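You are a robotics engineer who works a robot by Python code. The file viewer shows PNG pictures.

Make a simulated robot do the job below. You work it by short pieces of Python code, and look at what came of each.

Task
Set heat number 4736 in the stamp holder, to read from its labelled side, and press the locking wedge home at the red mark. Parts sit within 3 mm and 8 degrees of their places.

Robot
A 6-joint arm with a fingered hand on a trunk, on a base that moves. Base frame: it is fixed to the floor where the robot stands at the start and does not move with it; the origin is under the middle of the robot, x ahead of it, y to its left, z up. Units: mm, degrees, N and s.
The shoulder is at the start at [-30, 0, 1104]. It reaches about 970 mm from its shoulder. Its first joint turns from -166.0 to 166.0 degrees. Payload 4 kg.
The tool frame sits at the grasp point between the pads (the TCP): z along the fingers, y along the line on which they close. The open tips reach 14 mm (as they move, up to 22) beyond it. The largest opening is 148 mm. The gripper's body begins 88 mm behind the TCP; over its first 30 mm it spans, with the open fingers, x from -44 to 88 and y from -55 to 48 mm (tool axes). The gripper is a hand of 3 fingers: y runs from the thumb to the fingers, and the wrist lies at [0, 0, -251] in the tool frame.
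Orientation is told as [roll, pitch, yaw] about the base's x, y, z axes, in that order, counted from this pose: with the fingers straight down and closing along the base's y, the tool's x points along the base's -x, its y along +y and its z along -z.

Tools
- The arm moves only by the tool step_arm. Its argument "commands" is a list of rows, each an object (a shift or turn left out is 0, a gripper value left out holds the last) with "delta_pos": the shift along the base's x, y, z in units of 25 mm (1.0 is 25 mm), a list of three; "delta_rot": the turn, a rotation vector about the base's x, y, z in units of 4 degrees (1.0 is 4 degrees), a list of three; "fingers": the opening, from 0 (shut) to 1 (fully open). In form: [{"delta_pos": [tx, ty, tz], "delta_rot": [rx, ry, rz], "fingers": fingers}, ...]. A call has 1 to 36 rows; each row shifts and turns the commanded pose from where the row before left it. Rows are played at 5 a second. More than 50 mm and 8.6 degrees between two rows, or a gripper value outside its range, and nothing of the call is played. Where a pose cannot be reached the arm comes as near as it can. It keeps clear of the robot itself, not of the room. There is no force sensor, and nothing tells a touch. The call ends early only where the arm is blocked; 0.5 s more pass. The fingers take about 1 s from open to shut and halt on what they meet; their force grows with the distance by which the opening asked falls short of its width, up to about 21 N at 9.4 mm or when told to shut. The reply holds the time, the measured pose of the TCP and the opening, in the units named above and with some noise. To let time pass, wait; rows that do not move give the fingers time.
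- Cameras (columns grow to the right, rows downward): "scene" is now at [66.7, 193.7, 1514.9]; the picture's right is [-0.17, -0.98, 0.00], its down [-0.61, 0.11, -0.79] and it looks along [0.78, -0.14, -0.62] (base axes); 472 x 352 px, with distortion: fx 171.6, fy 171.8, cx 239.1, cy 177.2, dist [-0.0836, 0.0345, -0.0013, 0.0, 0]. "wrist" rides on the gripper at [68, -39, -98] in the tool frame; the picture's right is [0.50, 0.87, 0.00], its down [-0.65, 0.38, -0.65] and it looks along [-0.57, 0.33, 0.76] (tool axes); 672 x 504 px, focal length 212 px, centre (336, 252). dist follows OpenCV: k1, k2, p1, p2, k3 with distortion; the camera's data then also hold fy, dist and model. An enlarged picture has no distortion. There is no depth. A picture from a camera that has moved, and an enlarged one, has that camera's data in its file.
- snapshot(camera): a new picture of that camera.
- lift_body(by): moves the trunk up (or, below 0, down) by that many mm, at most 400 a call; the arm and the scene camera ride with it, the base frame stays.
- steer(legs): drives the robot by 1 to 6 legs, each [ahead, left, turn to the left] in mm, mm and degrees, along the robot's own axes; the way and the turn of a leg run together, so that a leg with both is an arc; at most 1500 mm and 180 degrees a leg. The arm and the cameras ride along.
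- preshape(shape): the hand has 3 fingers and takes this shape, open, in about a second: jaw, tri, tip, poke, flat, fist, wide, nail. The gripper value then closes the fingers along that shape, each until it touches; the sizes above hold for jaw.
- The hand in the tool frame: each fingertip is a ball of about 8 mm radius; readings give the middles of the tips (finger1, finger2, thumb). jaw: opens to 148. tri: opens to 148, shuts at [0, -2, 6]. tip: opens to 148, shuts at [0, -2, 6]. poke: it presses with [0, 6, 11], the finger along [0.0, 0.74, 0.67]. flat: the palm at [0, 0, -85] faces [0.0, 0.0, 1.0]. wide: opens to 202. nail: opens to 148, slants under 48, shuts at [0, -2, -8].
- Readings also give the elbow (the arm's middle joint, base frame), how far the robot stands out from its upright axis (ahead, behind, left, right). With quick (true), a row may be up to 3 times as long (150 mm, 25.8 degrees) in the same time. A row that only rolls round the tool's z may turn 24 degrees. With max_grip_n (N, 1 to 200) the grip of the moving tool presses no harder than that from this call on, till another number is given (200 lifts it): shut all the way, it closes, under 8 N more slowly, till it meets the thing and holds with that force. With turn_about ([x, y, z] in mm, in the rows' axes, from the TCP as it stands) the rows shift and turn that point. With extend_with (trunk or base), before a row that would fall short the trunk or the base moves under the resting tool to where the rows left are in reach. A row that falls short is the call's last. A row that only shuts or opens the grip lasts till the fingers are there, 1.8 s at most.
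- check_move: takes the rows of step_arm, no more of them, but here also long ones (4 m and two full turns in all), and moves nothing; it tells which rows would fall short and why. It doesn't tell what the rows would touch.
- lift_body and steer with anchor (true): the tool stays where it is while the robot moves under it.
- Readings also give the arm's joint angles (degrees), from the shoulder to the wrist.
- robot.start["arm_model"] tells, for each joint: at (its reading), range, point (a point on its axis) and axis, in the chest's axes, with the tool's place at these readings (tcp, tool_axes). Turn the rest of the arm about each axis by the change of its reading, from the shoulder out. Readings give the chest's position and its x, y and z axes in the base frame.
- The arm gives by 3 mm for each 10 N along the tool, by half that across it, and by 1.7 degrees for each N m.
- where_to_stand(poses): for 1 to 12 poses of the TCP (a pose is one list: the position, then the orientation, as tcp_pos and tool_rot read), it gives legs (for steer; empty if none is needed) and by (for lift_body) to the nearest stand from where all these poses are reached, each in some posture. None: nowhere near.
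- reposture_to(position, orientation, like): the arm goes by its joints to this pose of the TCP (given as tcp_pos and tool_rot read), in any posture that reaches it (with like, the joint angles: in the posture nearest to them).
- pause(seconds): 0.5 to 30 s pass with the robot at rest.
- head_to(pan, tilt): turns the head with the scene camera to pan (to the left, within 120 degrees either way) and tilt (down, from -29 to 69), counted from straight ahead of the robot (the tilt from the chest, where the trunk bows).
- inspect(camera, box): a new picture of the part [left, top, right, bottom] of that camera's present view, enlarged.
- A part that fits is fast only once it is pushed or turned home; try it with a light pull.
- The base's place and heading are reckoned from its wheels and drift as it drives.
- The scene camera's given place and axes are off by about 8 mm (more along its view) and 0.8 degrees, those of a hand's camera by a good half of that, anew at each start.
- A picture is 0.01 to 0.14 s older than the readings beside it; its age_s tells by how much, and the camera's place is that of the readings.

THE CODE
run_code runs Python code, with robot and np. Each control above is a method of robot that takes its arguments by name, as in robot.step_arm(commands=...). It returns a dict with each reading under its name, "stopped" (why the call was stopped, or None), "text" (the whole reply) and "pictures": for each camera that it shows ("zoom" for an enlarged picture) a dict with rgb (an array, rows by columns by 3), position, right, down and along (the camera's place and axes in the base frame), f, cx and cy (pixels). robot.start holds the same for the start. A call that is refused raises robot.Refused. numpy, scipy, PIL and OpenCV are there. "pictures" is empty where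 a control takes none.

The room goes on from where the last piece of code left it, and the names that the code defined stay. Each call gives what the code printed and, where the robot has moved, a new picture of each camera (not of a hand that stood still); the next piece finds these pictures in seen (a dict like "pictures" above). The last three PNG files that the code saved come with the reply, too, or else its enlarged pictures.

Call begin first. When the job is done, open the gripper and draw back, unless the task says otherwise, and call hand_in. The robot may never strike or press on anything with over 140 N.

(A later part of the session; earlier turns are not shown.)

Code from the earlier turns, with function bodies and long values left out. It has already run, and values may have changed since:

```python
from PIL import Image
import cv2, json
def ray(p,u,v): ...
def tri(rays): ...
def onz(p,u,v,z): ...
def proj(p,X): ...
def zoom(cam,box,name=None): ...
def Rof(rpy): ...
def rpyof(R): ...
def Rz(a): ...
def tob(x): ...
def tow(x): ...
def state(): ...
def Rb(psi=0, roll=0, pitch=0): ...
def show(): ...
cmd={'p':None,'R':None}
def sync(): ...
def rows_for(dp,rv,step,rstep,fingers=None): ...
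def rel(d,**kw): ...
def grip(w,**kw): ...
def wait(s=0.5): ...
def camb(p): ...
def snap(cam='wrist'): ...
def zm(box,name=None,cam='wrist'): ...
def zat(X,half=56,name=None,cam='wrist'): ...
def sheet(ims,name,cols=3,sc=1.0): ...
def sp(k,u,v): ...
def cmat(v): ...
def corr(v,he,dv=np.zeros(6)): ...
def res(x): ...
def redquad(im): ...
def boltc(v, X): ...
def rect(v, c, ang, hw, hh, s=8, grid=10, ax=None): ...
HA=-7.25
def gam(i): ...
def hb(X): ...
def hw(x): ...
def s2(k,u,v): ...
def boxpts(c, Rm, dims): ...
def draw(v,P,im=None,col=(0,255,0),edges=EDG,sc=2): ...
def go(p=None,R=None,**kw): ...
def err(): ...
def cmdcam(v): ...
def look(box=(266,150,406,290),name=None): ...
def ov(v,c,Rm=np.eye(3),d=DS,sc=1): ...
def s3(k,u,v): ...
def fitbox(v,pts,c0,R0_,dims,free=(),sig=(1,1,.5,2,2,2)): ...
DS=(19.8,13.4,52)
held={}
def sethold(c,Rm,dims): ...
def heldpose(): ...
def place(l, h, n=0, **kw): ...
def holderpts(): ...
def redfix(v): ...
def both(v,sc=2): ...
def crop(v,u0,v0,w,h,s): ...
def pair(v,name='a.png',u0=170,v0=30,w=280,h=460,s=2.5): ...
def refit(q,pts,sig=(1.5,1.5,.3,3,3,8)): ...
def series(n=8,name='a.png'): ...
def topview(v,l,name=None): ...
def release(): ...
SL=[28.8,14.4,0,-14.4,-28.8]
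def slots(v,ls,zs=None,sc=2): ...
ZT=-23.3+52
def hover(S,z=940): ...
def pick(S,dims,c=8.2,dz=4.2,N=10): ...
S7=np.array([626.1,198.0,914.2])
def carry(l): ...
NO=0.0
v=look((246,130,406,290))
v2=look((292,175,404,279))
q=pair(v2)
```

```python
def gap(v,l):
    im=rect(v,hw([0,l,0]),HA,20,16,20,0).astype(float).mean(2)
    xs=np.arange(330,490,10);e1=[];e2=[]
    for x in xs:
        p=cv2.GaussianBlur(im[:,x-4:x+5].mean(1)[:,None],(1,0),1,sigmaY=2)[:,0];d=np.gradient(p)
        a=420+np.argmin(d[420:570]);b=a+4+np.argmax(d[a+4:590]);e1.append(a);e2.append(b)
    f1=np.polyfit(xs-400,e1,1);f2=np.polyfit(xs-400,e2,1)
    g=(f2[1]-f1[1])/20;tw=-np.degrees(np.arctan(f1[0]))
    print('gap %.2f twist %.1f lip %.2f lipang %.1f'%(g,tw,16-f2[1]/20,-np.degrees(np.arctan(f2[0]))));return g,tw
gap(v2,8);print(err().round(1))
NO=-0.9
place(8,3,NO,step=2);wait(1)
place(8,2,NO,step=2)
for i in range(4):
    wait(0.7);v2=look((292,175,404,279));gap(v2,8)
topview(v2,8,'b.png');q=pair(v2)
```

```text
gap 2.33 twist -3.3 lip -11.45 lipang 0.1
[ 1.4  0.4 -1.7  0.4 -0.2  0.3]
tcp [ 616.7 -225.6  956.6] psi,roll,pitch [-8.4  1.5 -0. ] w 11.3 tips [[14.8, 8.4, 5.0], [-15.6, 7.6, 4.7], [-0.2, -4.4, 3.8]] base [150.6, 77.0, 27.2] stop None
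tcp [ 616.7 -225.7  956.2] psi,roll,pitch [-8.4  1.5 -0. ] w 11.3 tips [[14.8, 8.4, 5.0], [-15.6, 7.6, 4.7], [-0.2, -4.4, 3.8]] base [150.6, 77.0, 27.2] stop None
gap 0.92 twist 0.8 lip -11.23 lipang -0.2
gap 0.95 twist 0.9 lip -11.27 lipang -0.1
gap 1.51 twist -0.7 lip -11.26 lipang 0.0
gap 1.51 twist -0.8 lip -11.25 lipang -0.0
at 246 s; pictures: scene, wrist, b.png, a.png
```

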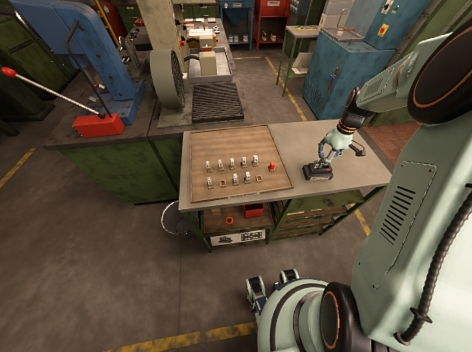

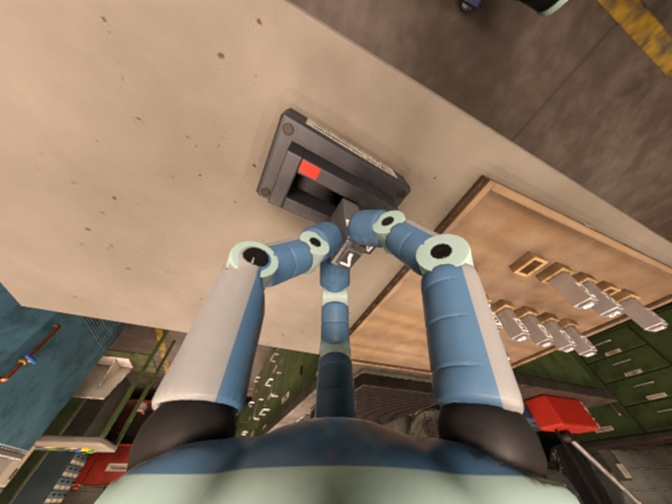

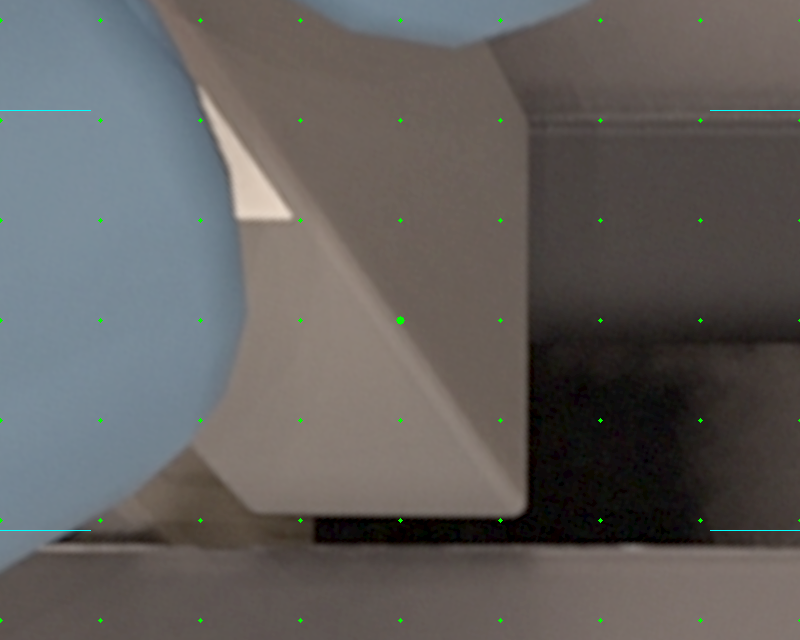

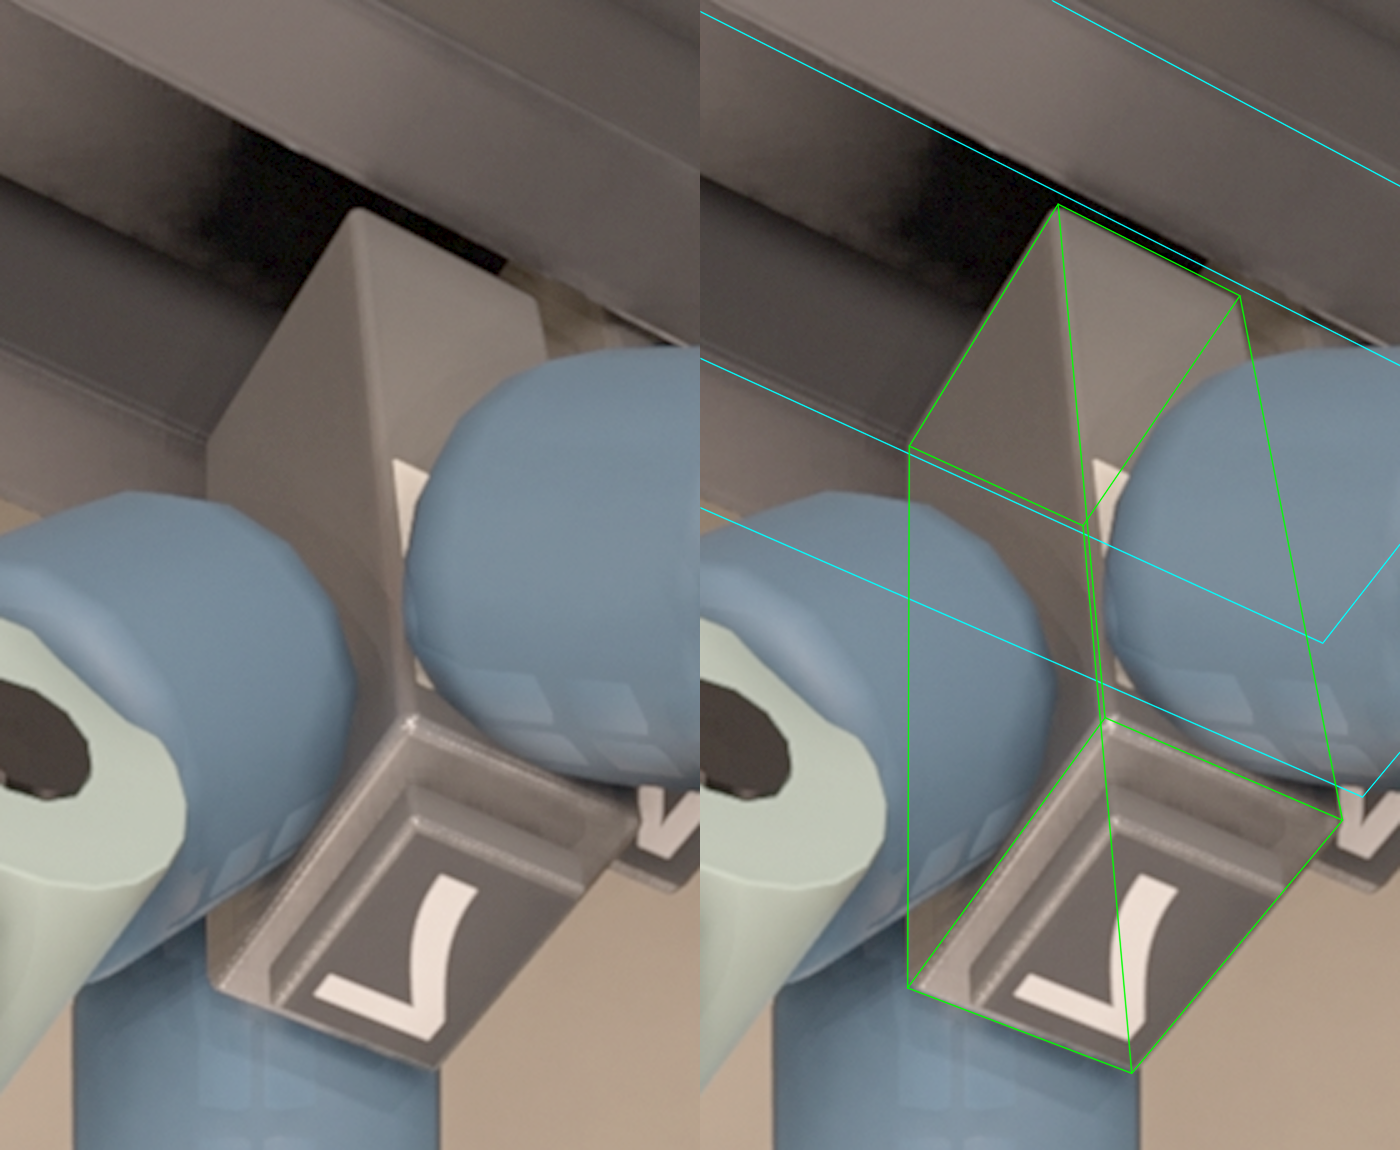

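```python
NO=-0.8
place(8,-2.5,NO,step=2.3);wait(0.5);print(err().round(1))
v2=look((292,175,404,279));topview(v2,8,'b.png');q=pair(v2)
```

```text
tcp [ 618.6 -226.1  952.3] psi,roll,pitch [-8.4  1.5 -0. ] w 10.8 tips [[14.5, 7.8, 5.5], [-15.7, 8.5, 4.7], [-0.2, -4.4, 3.8]] base [150.6, 77.0, 27.2] stop None
[ 1.9 -0.6  0.7  0.4 -0.2  0.3]
at 248 s; pictures: scene, wrist, b.png, a.png
```

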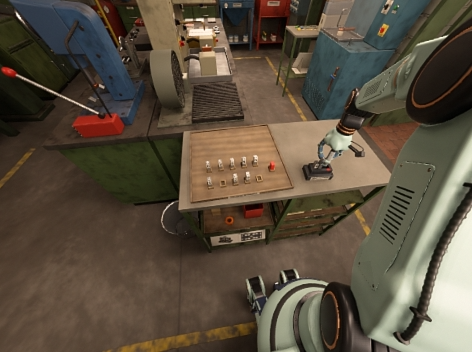

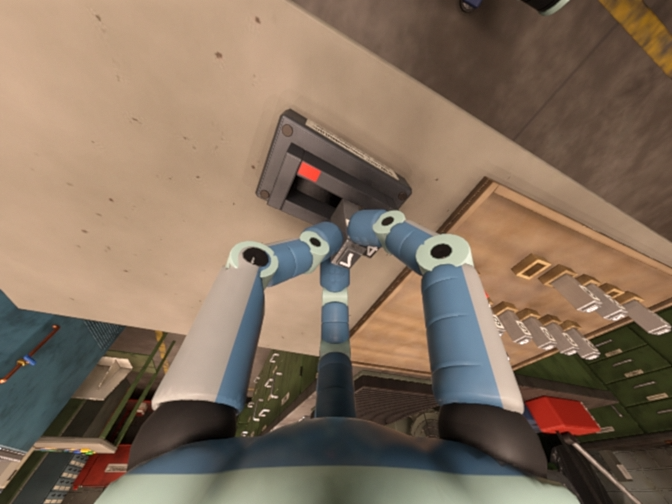

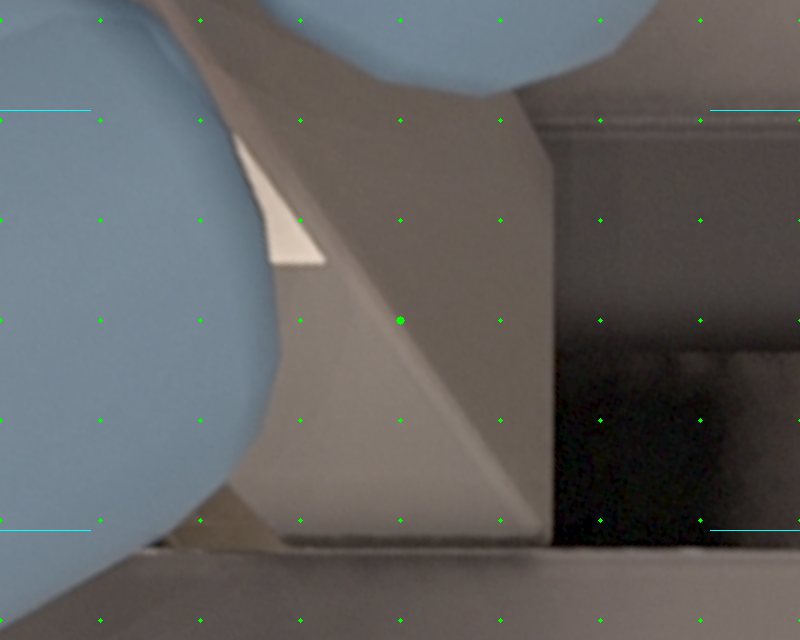

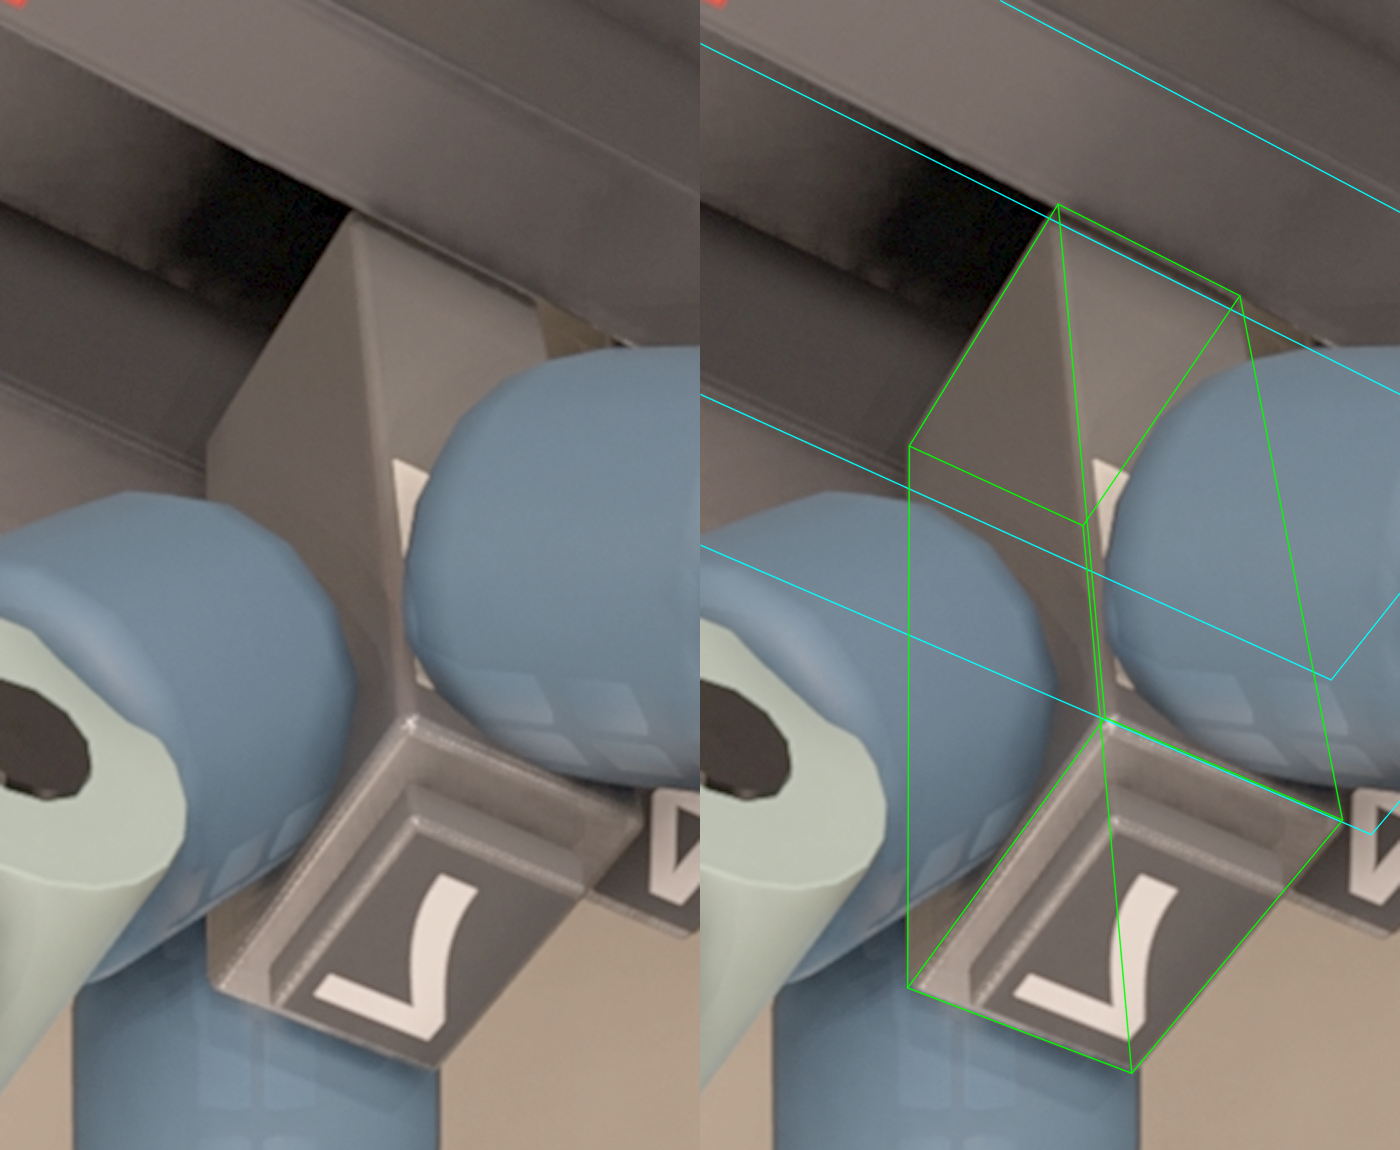

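```python
place(9,-12,NO+0.2,step=3);print(err().round(1))
place(11,-20.5,NO+0.3,step=3);print(err().round(1))
place(14.6,-21.5,NO+0.3,step=1.5);wait(0.5);print(err().round(1))
place(14.6,-24,NO+0.3,step=1.5);wait(0.5);print(err().round(1))
v=look((246,140,406,300));redfix(v)
Image.fromarray(draw(v,boxpts(*heldpose(),DS),slots(v,SL[:1]),col=(255,255,0))).save('a.png')
```

```text
tcp [ 618.3 -223.9  942.4] psi,roll,pitch [-8.4  1.5 -0. ] w 10.7 tips [[14.5, 7.8, 5.5], [-15.7, 8.5, 4.7], [-0.2, -4.4, 3.8]] base [150.6, 77.0, 27.2] stop None
[ 1.2  0.6  0.2  0.4 -0.2  0.3]
tcp [ 619.8 -222.2  933.6] psi,roll,pitch [-8.4  1.5 -0. ] w 10.7 tips [[14.5, 7.8, 5.5], [-15.7, 8.5, 4.7], [-0.2, -4.4, 3.8]] base [150.6, 77.0, 27.2] stop None
[ 2.3  0.4 -0.1  0.4 -0.2  0.3]
tcp [ 617.7 -220.2  932. ] psi,roll,pitch [-8.4  1.5 -0.1] w 10.7 tips [[14.5, 7.8, 5.5], [-15.7, 8.5, 4.7], [0.1, -6.0, 4.2]] base [150.6, 77.0, 27.2] stop None
[-0.3 -1.1 -0.9  0.4 -0.3  0.3]
tcp [ 617.3 -218.3  930.4] psi,roll,pitch [-8.4  1.5 -0.1] w 10.8 tips [[14.5, 7.8, 5.5], [-15.7, 8.5, 4.7], [-0.2, -4.7, 3.2]] base [150.6, 77.0, 27.2] stop None
[-0.6  0.7  0.2  0.4 -0.2  0.3]
holder seen off by (n,l) [-0.84 -0.36] red size [ 8.11 13.05]
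at 253 s; pictures: scene, wrist, a.png
```

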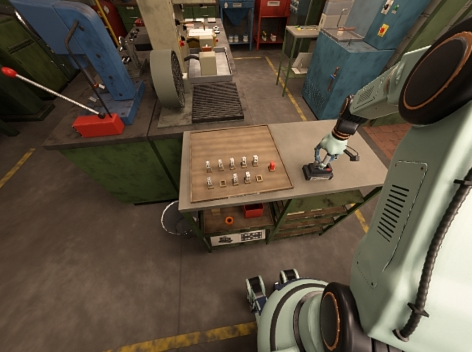

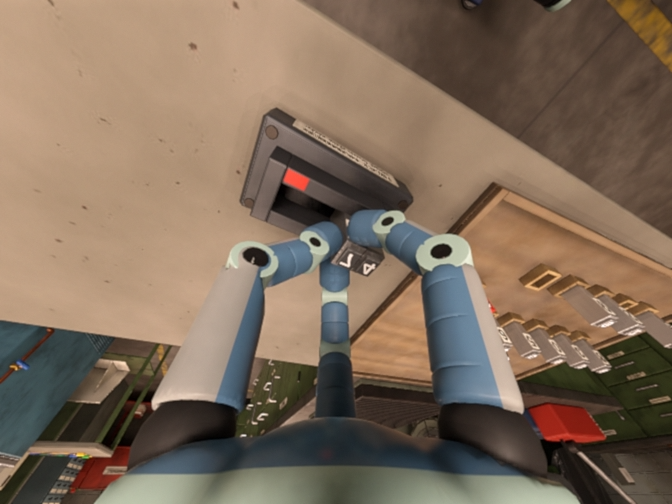

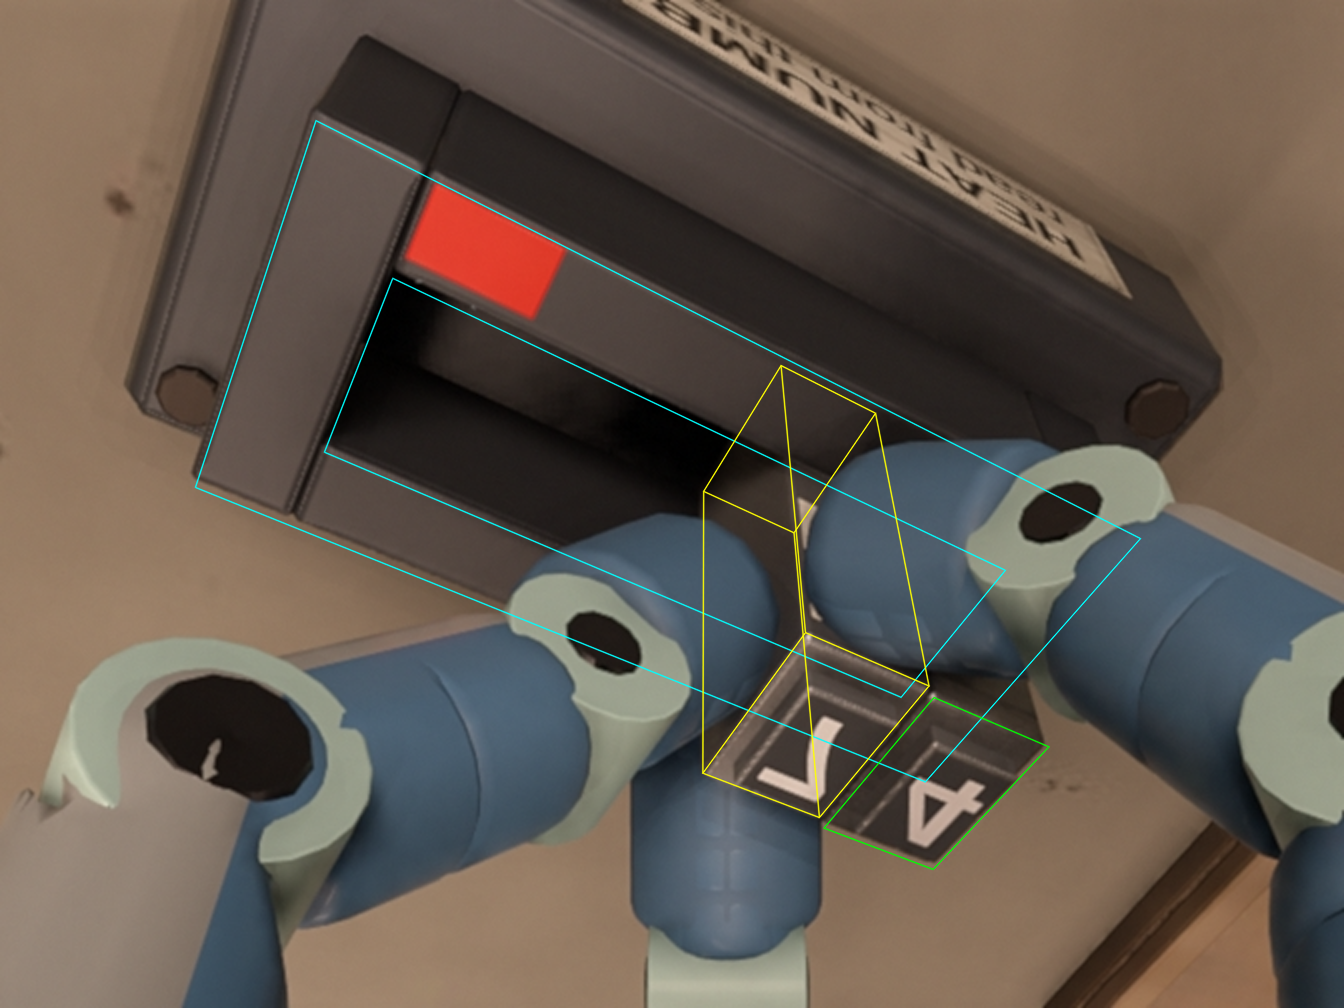

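```python
release()
rel([0,0,30],step=8);wait(0.6)
def rowview(name='b.png',n=4):
    v=look((246,130,406,290));d=redfix(v)
    if d is None: d=np.zeros(3)
    im=gam(rect(v,hw([d[0],d[1],ZT]),HA,42,18,16,0))
    for l in SL[:n]: cv2.rectangle(im,(int((42-l-6.7)*16),int((18-9.9)*16)),(int((42-l+6.7)*16),int((18+9.9)*16)),(0,255,255),1)
    sheet([im,v['rgb']],name,1);return v
rowview('b.png',2)
S3=np.array([711.2,198.3,914.2])
v=hover(S3)
```

```text
tcp [ 616.9 -218.3  930. ] psi,roll,pitch [-8.4  1.3  0.3] w 39.4 tips [[24.2, 13.8, 6.2], [-24.7, 14.1, 6.2], [0.0, -28.3, 5.8]] base [150.6, 77.0, 27.2] stop None
tcp [ 618.9 -218.3  960.1] psi,roll,pitch [-8.4  1.3  0.3] w 39.4 tips [[24.2, 13.8, 6.2], [-24.7, 14.1, 6.2], [0.0, -28.3, 5.8]] base [150.6, 77.0, 27.2] stop None
holder seen off by (n,l) [-0.14 -0.23] red size [ 8.17 13.14]
tcp [712.6 189.1 938.5] psi,roll,pitch [0.  0.4 0. ] w 39.4 tips [[24.2, 13.8, 6.2], [-24.7, 14.1, 6.2], [0.0, -28.3, 5.8]] base [150.6, 77.0, 27.2] stop None
at 264 s; pictures: scene, wrist, b.png, a.png
```

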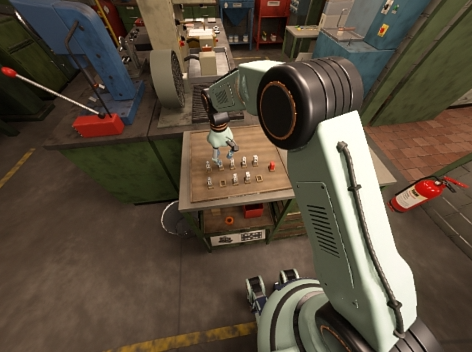

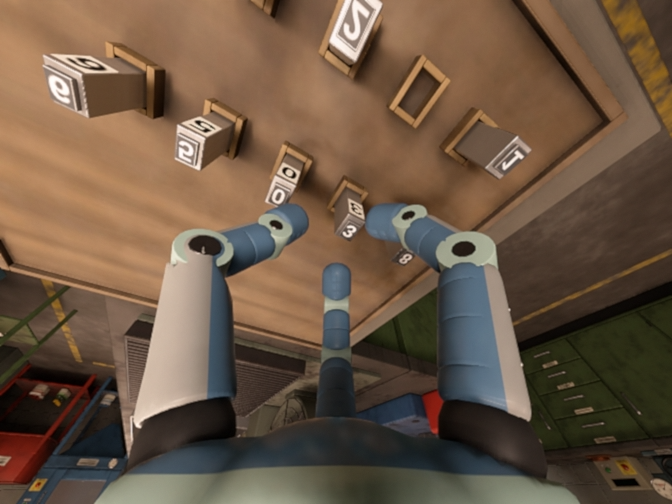

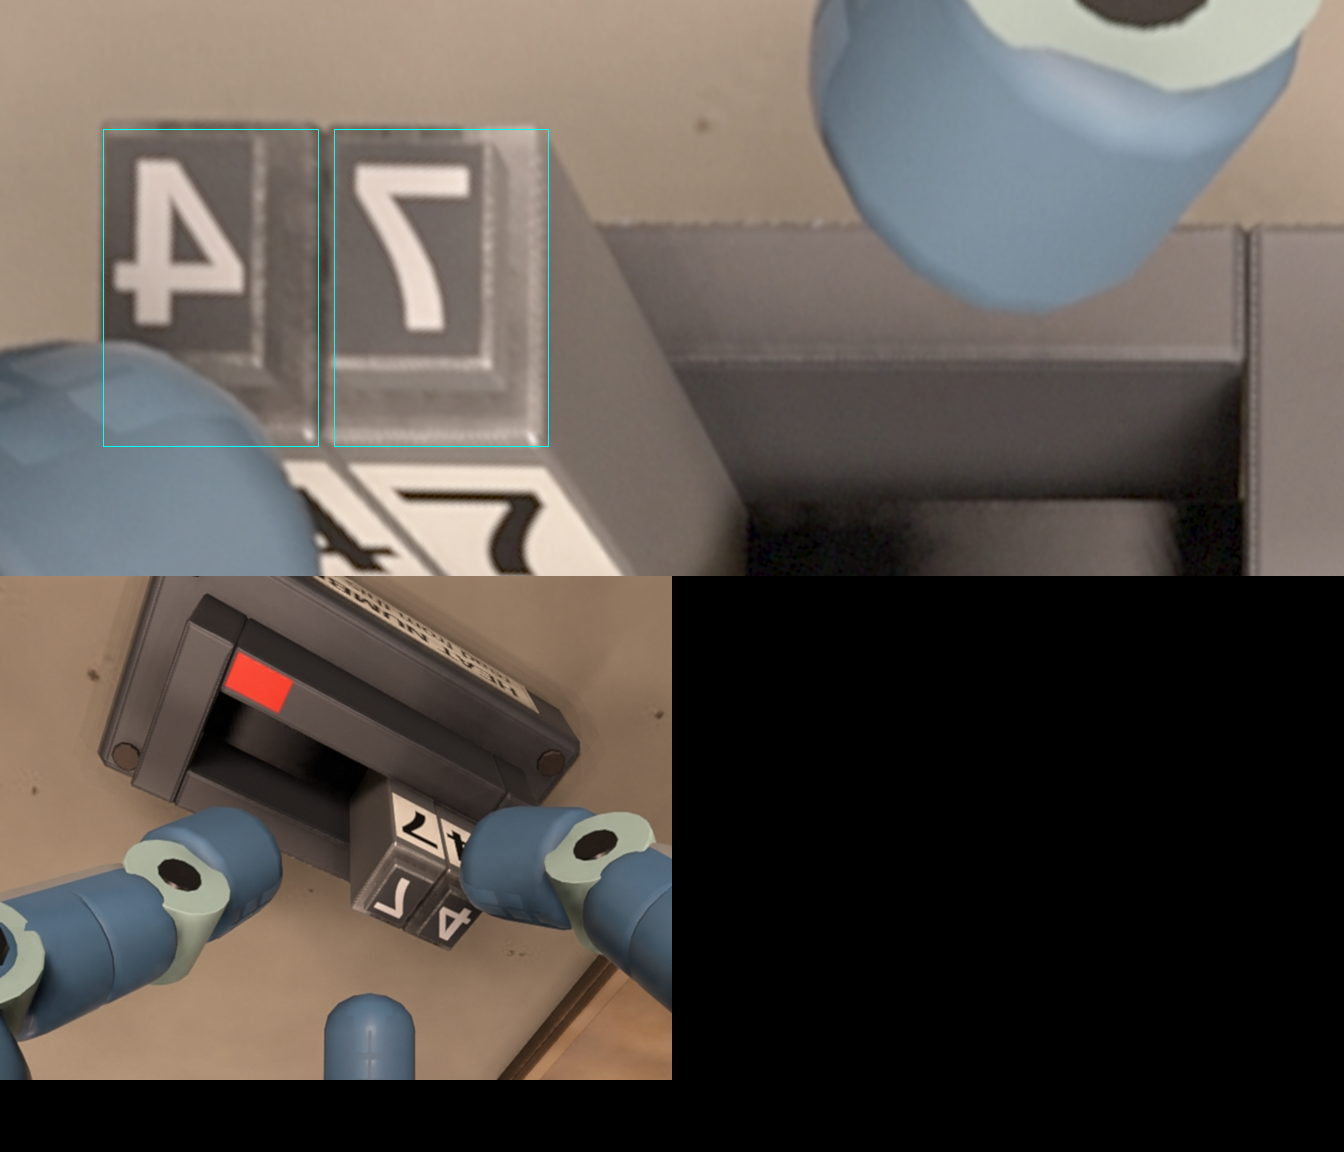

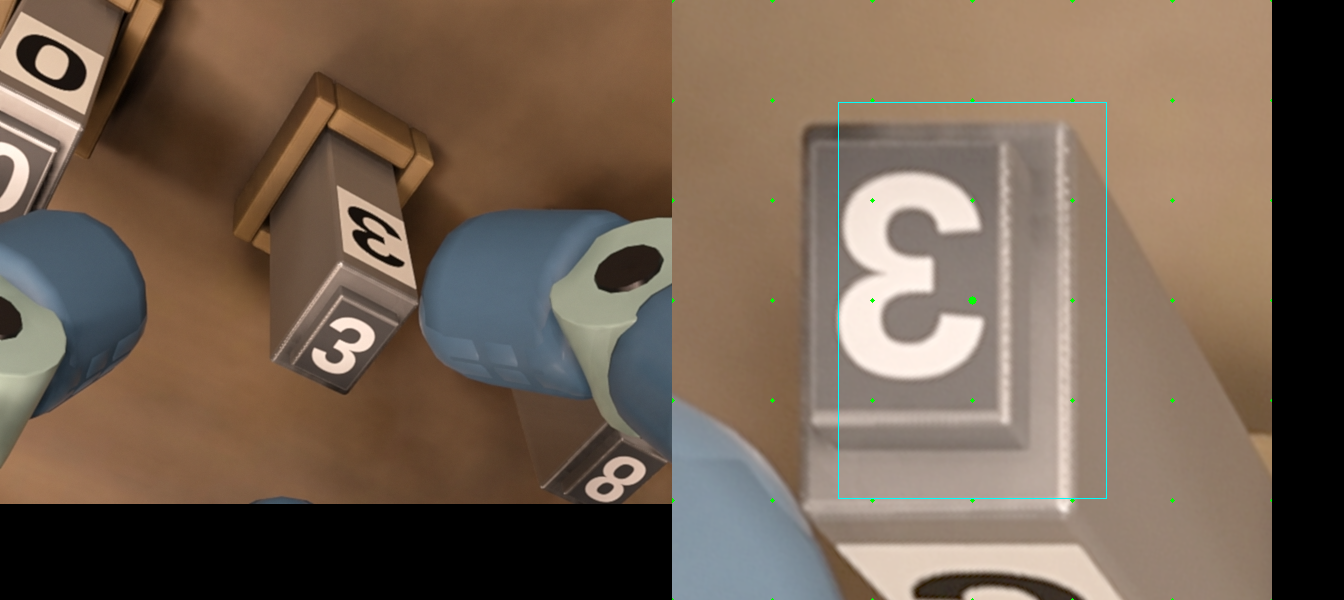

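```python
S3=np.array([709.8,199.7,914.8])
q=pick(S3,DS)
```

```text
tcp [710.1 191.3 910.5] psi,roll,pitch [-0.   0.4 -0.1] w 39.5 tips [[24.2, 13.8, 6.2], [-24.7, 14.1, 6.2], [0.0, -28.3, 5.8]] base [150.6, 77.0, 27.2] stop None
tcp [710.7 191.3 908.7] psi,roll,pitch [-0.   0.4 -0.1] w 10.7 tips [[15.9, 7.8, 4.0], [-16.4, 7.7, 6.5], [0.4, -5.8, 5.6]] base [150.6, 77.0, 27.2] stop None
tcp [710.8 191.4 908.8] psi,roll,pitch [-0.   0.4 -0.1] w 12.3 tips [[14.7, 8.2, 5.0], [-15.8, 8.6, 4.7], [-0.4, -5.8, 4.7]] base [150.6, 77.0, 27.2] stop None
tcp [710.1 192.  939.5] psi,roll,pitch [-0.   0.4 -0.1] w 12.1 tips [[14.7, 8.2, 5.0], [-15.6, 7.3, 5.0], [0.5, -6.0, 3.8]] base [150.6, 77.0, 27.2] stop None
at 273 s; pictures: scene, wrist, b.png, a.png
```

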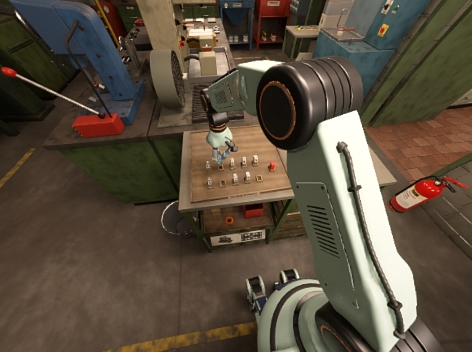

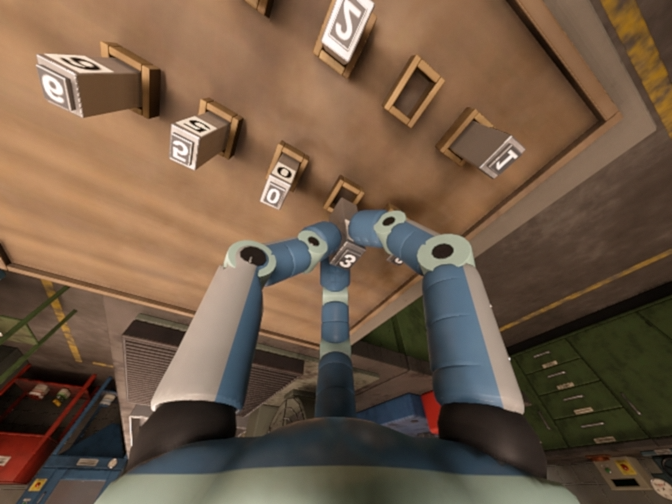

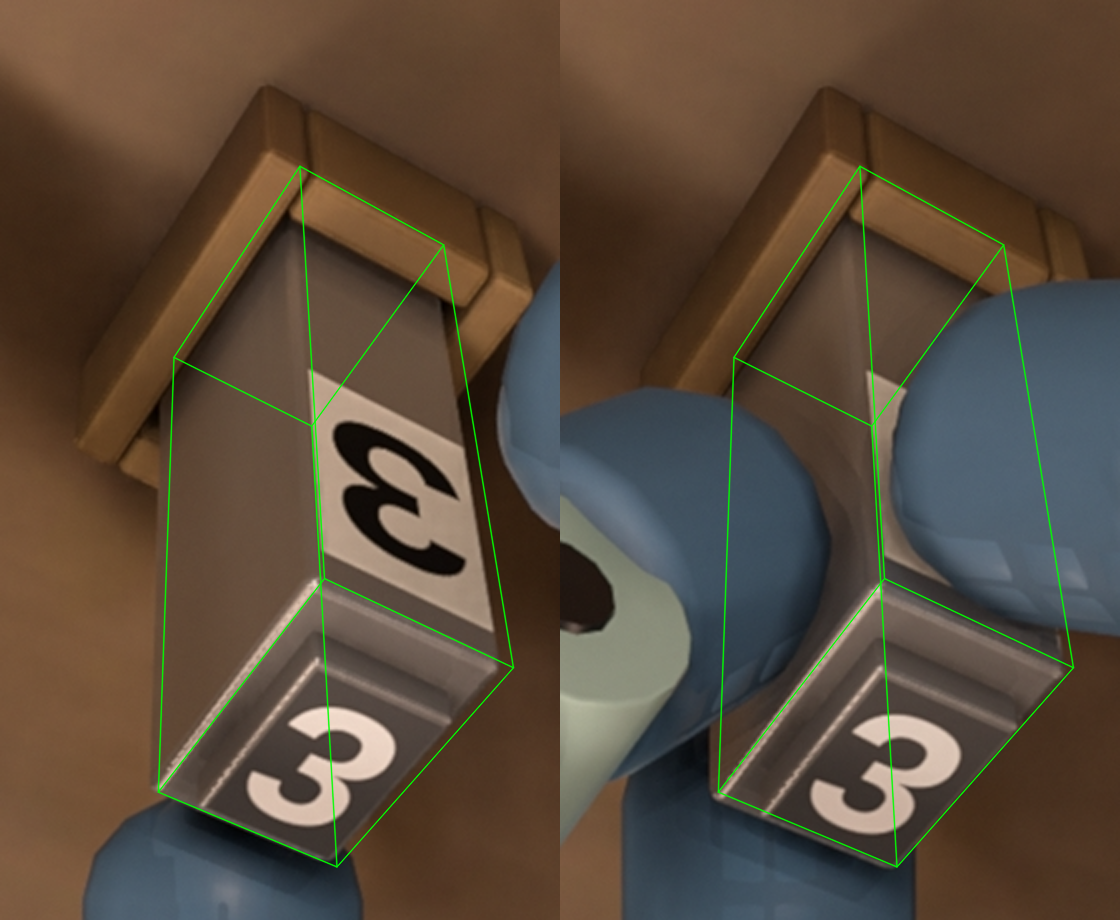

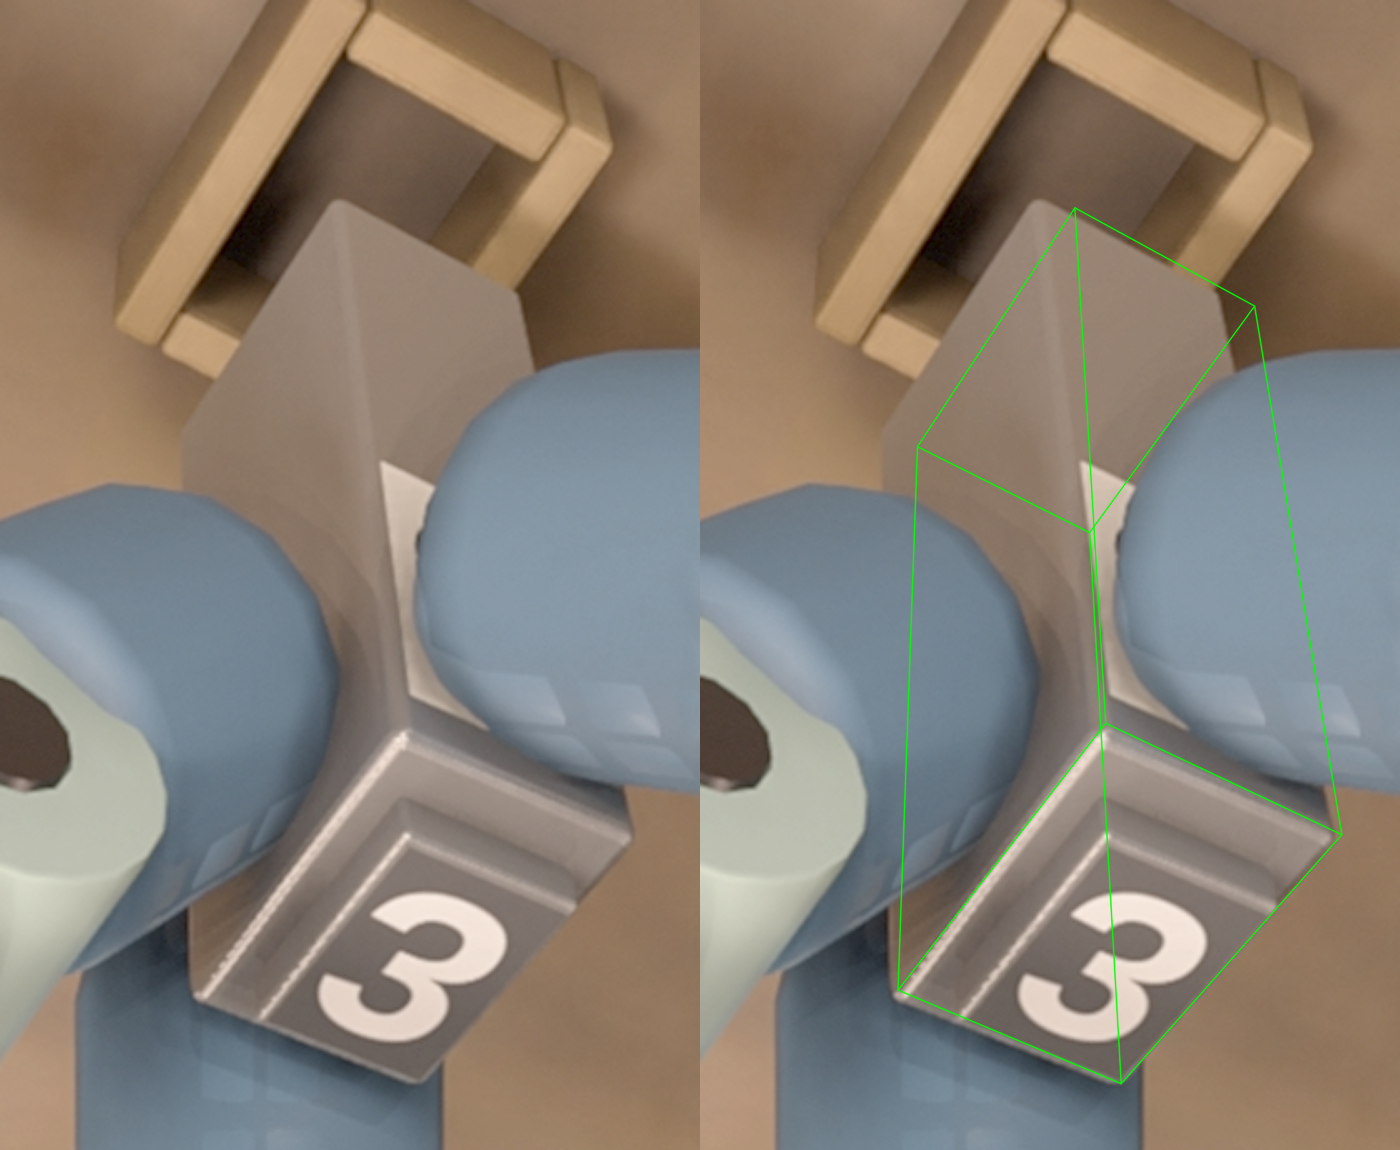

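```python
refit(q,dict(bFR=(338,196),bFL=(519,291),bBR=(181,434),tFR=(405,731),tFL=(635,837),tBR=(191,995),tBL=(420,1085)))
def carry(l,n=0):
    go([cmd['p'][0],cmd['p'][1],1000],step=15,quiet=True)
    place(l,47,n,step=20,quiet=True)
    place(l,15,n,step=8,quiet=True)
    place(l,3.5,n,step=4);wait(2.5);show()
    v=look((246,130,406,290));redfix(v)
    for i in range(2):
        wait(0.6);v2=look((292,175,404,279));gap(v2,l)
    topview(v2,l,'b.png')
    return pair(v2)
q=carry(-7,-0.3)
```

```text
fit dpos [ 0.29 -0.02  0.05] rot [-2.74 -0.01 -0.42] dims [] rms 1.88
bottom in holder [ 37.94 430.5  -12.59] rot [-2.73 -0.18  6.82]
tcp [ 616.1 -240.1  956.1] psi,roll,pitch [-6.6  3.  -0. ] w 11.8 tips [[15.0, 7.3, 4.7], [-15.0, 8.4, 5.1], [0.1, -6.0, 4.8]] base [150.6, 77.0, 27.2] stop None
tcp [ 615.8 -238.6  956.2] psi,roll,pitch [-6.6  3.  -0. ] w 11.8 tips [[15.0, 7.3, 4.7], [-15.0, 8.4, 5.1], [0.1, -6.0, 4.8]] base [150.6, 77.0, 27.2] stop None
holder seen off by (n,l) [ 0.42 -0.26] red size [ 8.17 13.03]
gap 1.66 twist 0.0 lip -10.11 lipang -0.2
gap 1.63 twist 0.0 lip -10.08 lipang 0.3
at 285 s; pictures: scene, wrist, b.png, a.png
```

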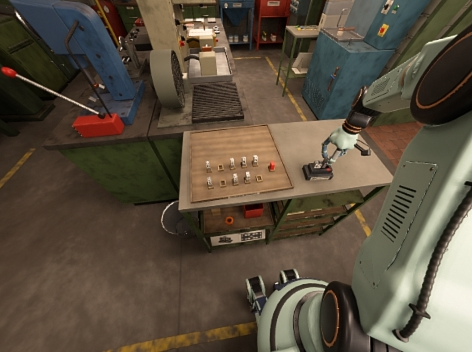

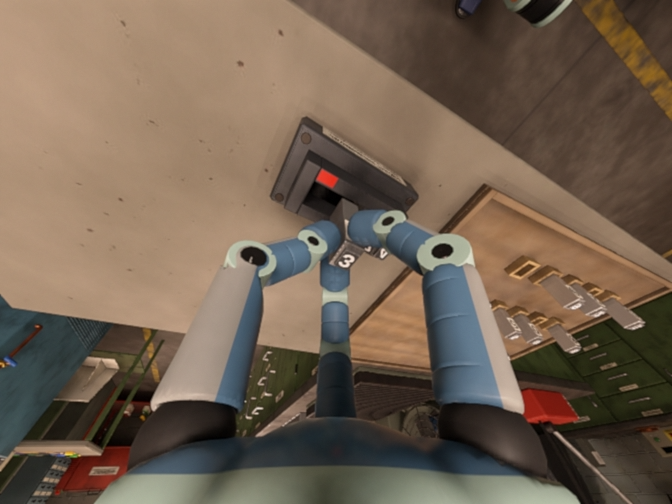

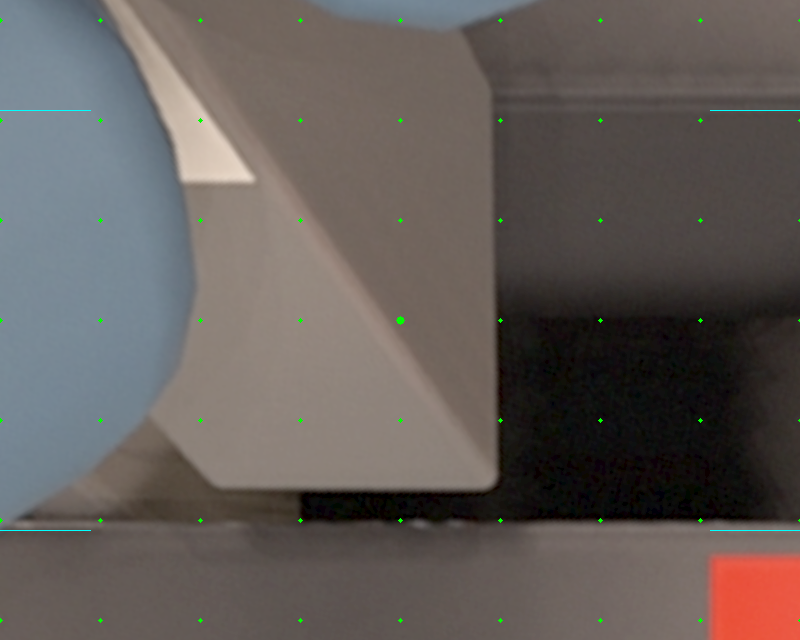

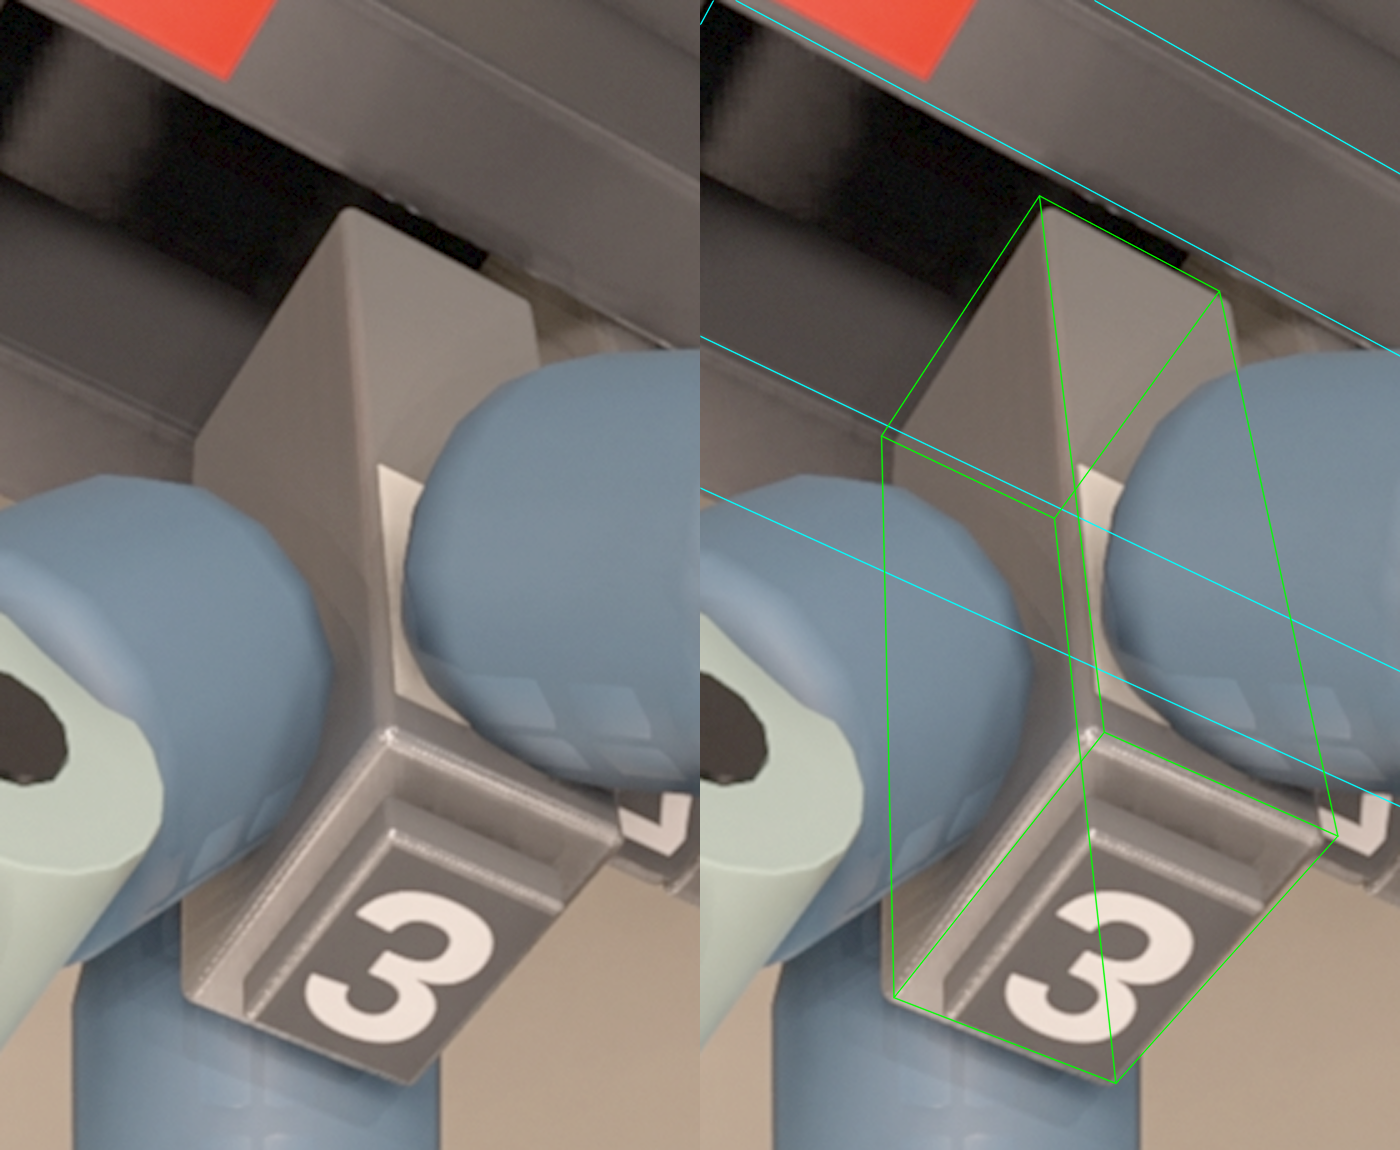

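```python
refit(q,dict(bFR=(347,204),bFL=(530,300),bBR=(194,442),tFR=(388,732),tFL=(625,837),tBR=(183,995),tBL=(411,1086)))
def trim(l,n,h=2.0,want=1.6,tol=0.22):
    for i in range(6):
        place(l,h,n,step=1.5,quiet=True);wait(1.0)
        v2=look((292,175,404,279));g,tw=gap(v2,l)
        if abs(g-want)<tol and abs(tw)<2: return n,v2,True
        if abs(tw)<2: n+=np.clip(want-g,-1,1)*0.8
    return n,v2,False
NO,v2,ok=trim(-7,0.6);print(NO,ok)
if ok:
    place(-7,-2.5,NO,step=2.3);wait(0.5);print(err().round(1))
    v2=look((292,175,404,279))
topview(v2,-7,'b.png');q=pair(v2)
```

```text
fit dpos [ 0.29 -0.46 -0.05] rot [ 1.55 -0.01  0.82] dims [] rms 1.18
bottom in holder [-0.14 -6.02  3.47] rot [1.54 0.19 0.82]
gap 2.69 twist -0.5 lip -11.02 lipang 0.0
gap 2.08 twist -1.4 lip -11.13 lipang -0.2
gap 2.07 twist -0.5 lip -11.54 lipang 0.2
gap 0.95 twist -0.6 lip -10.82 lipang -0.3
gap 1.28 twist -0.6 lip -10.61 lipang 0.2
gap 1.27 twist -0.6 lip -10.36 lipang 0.1
0.07452941176470207 False
at 294 s; pictures: scene, wrist, b.png, a.png
```

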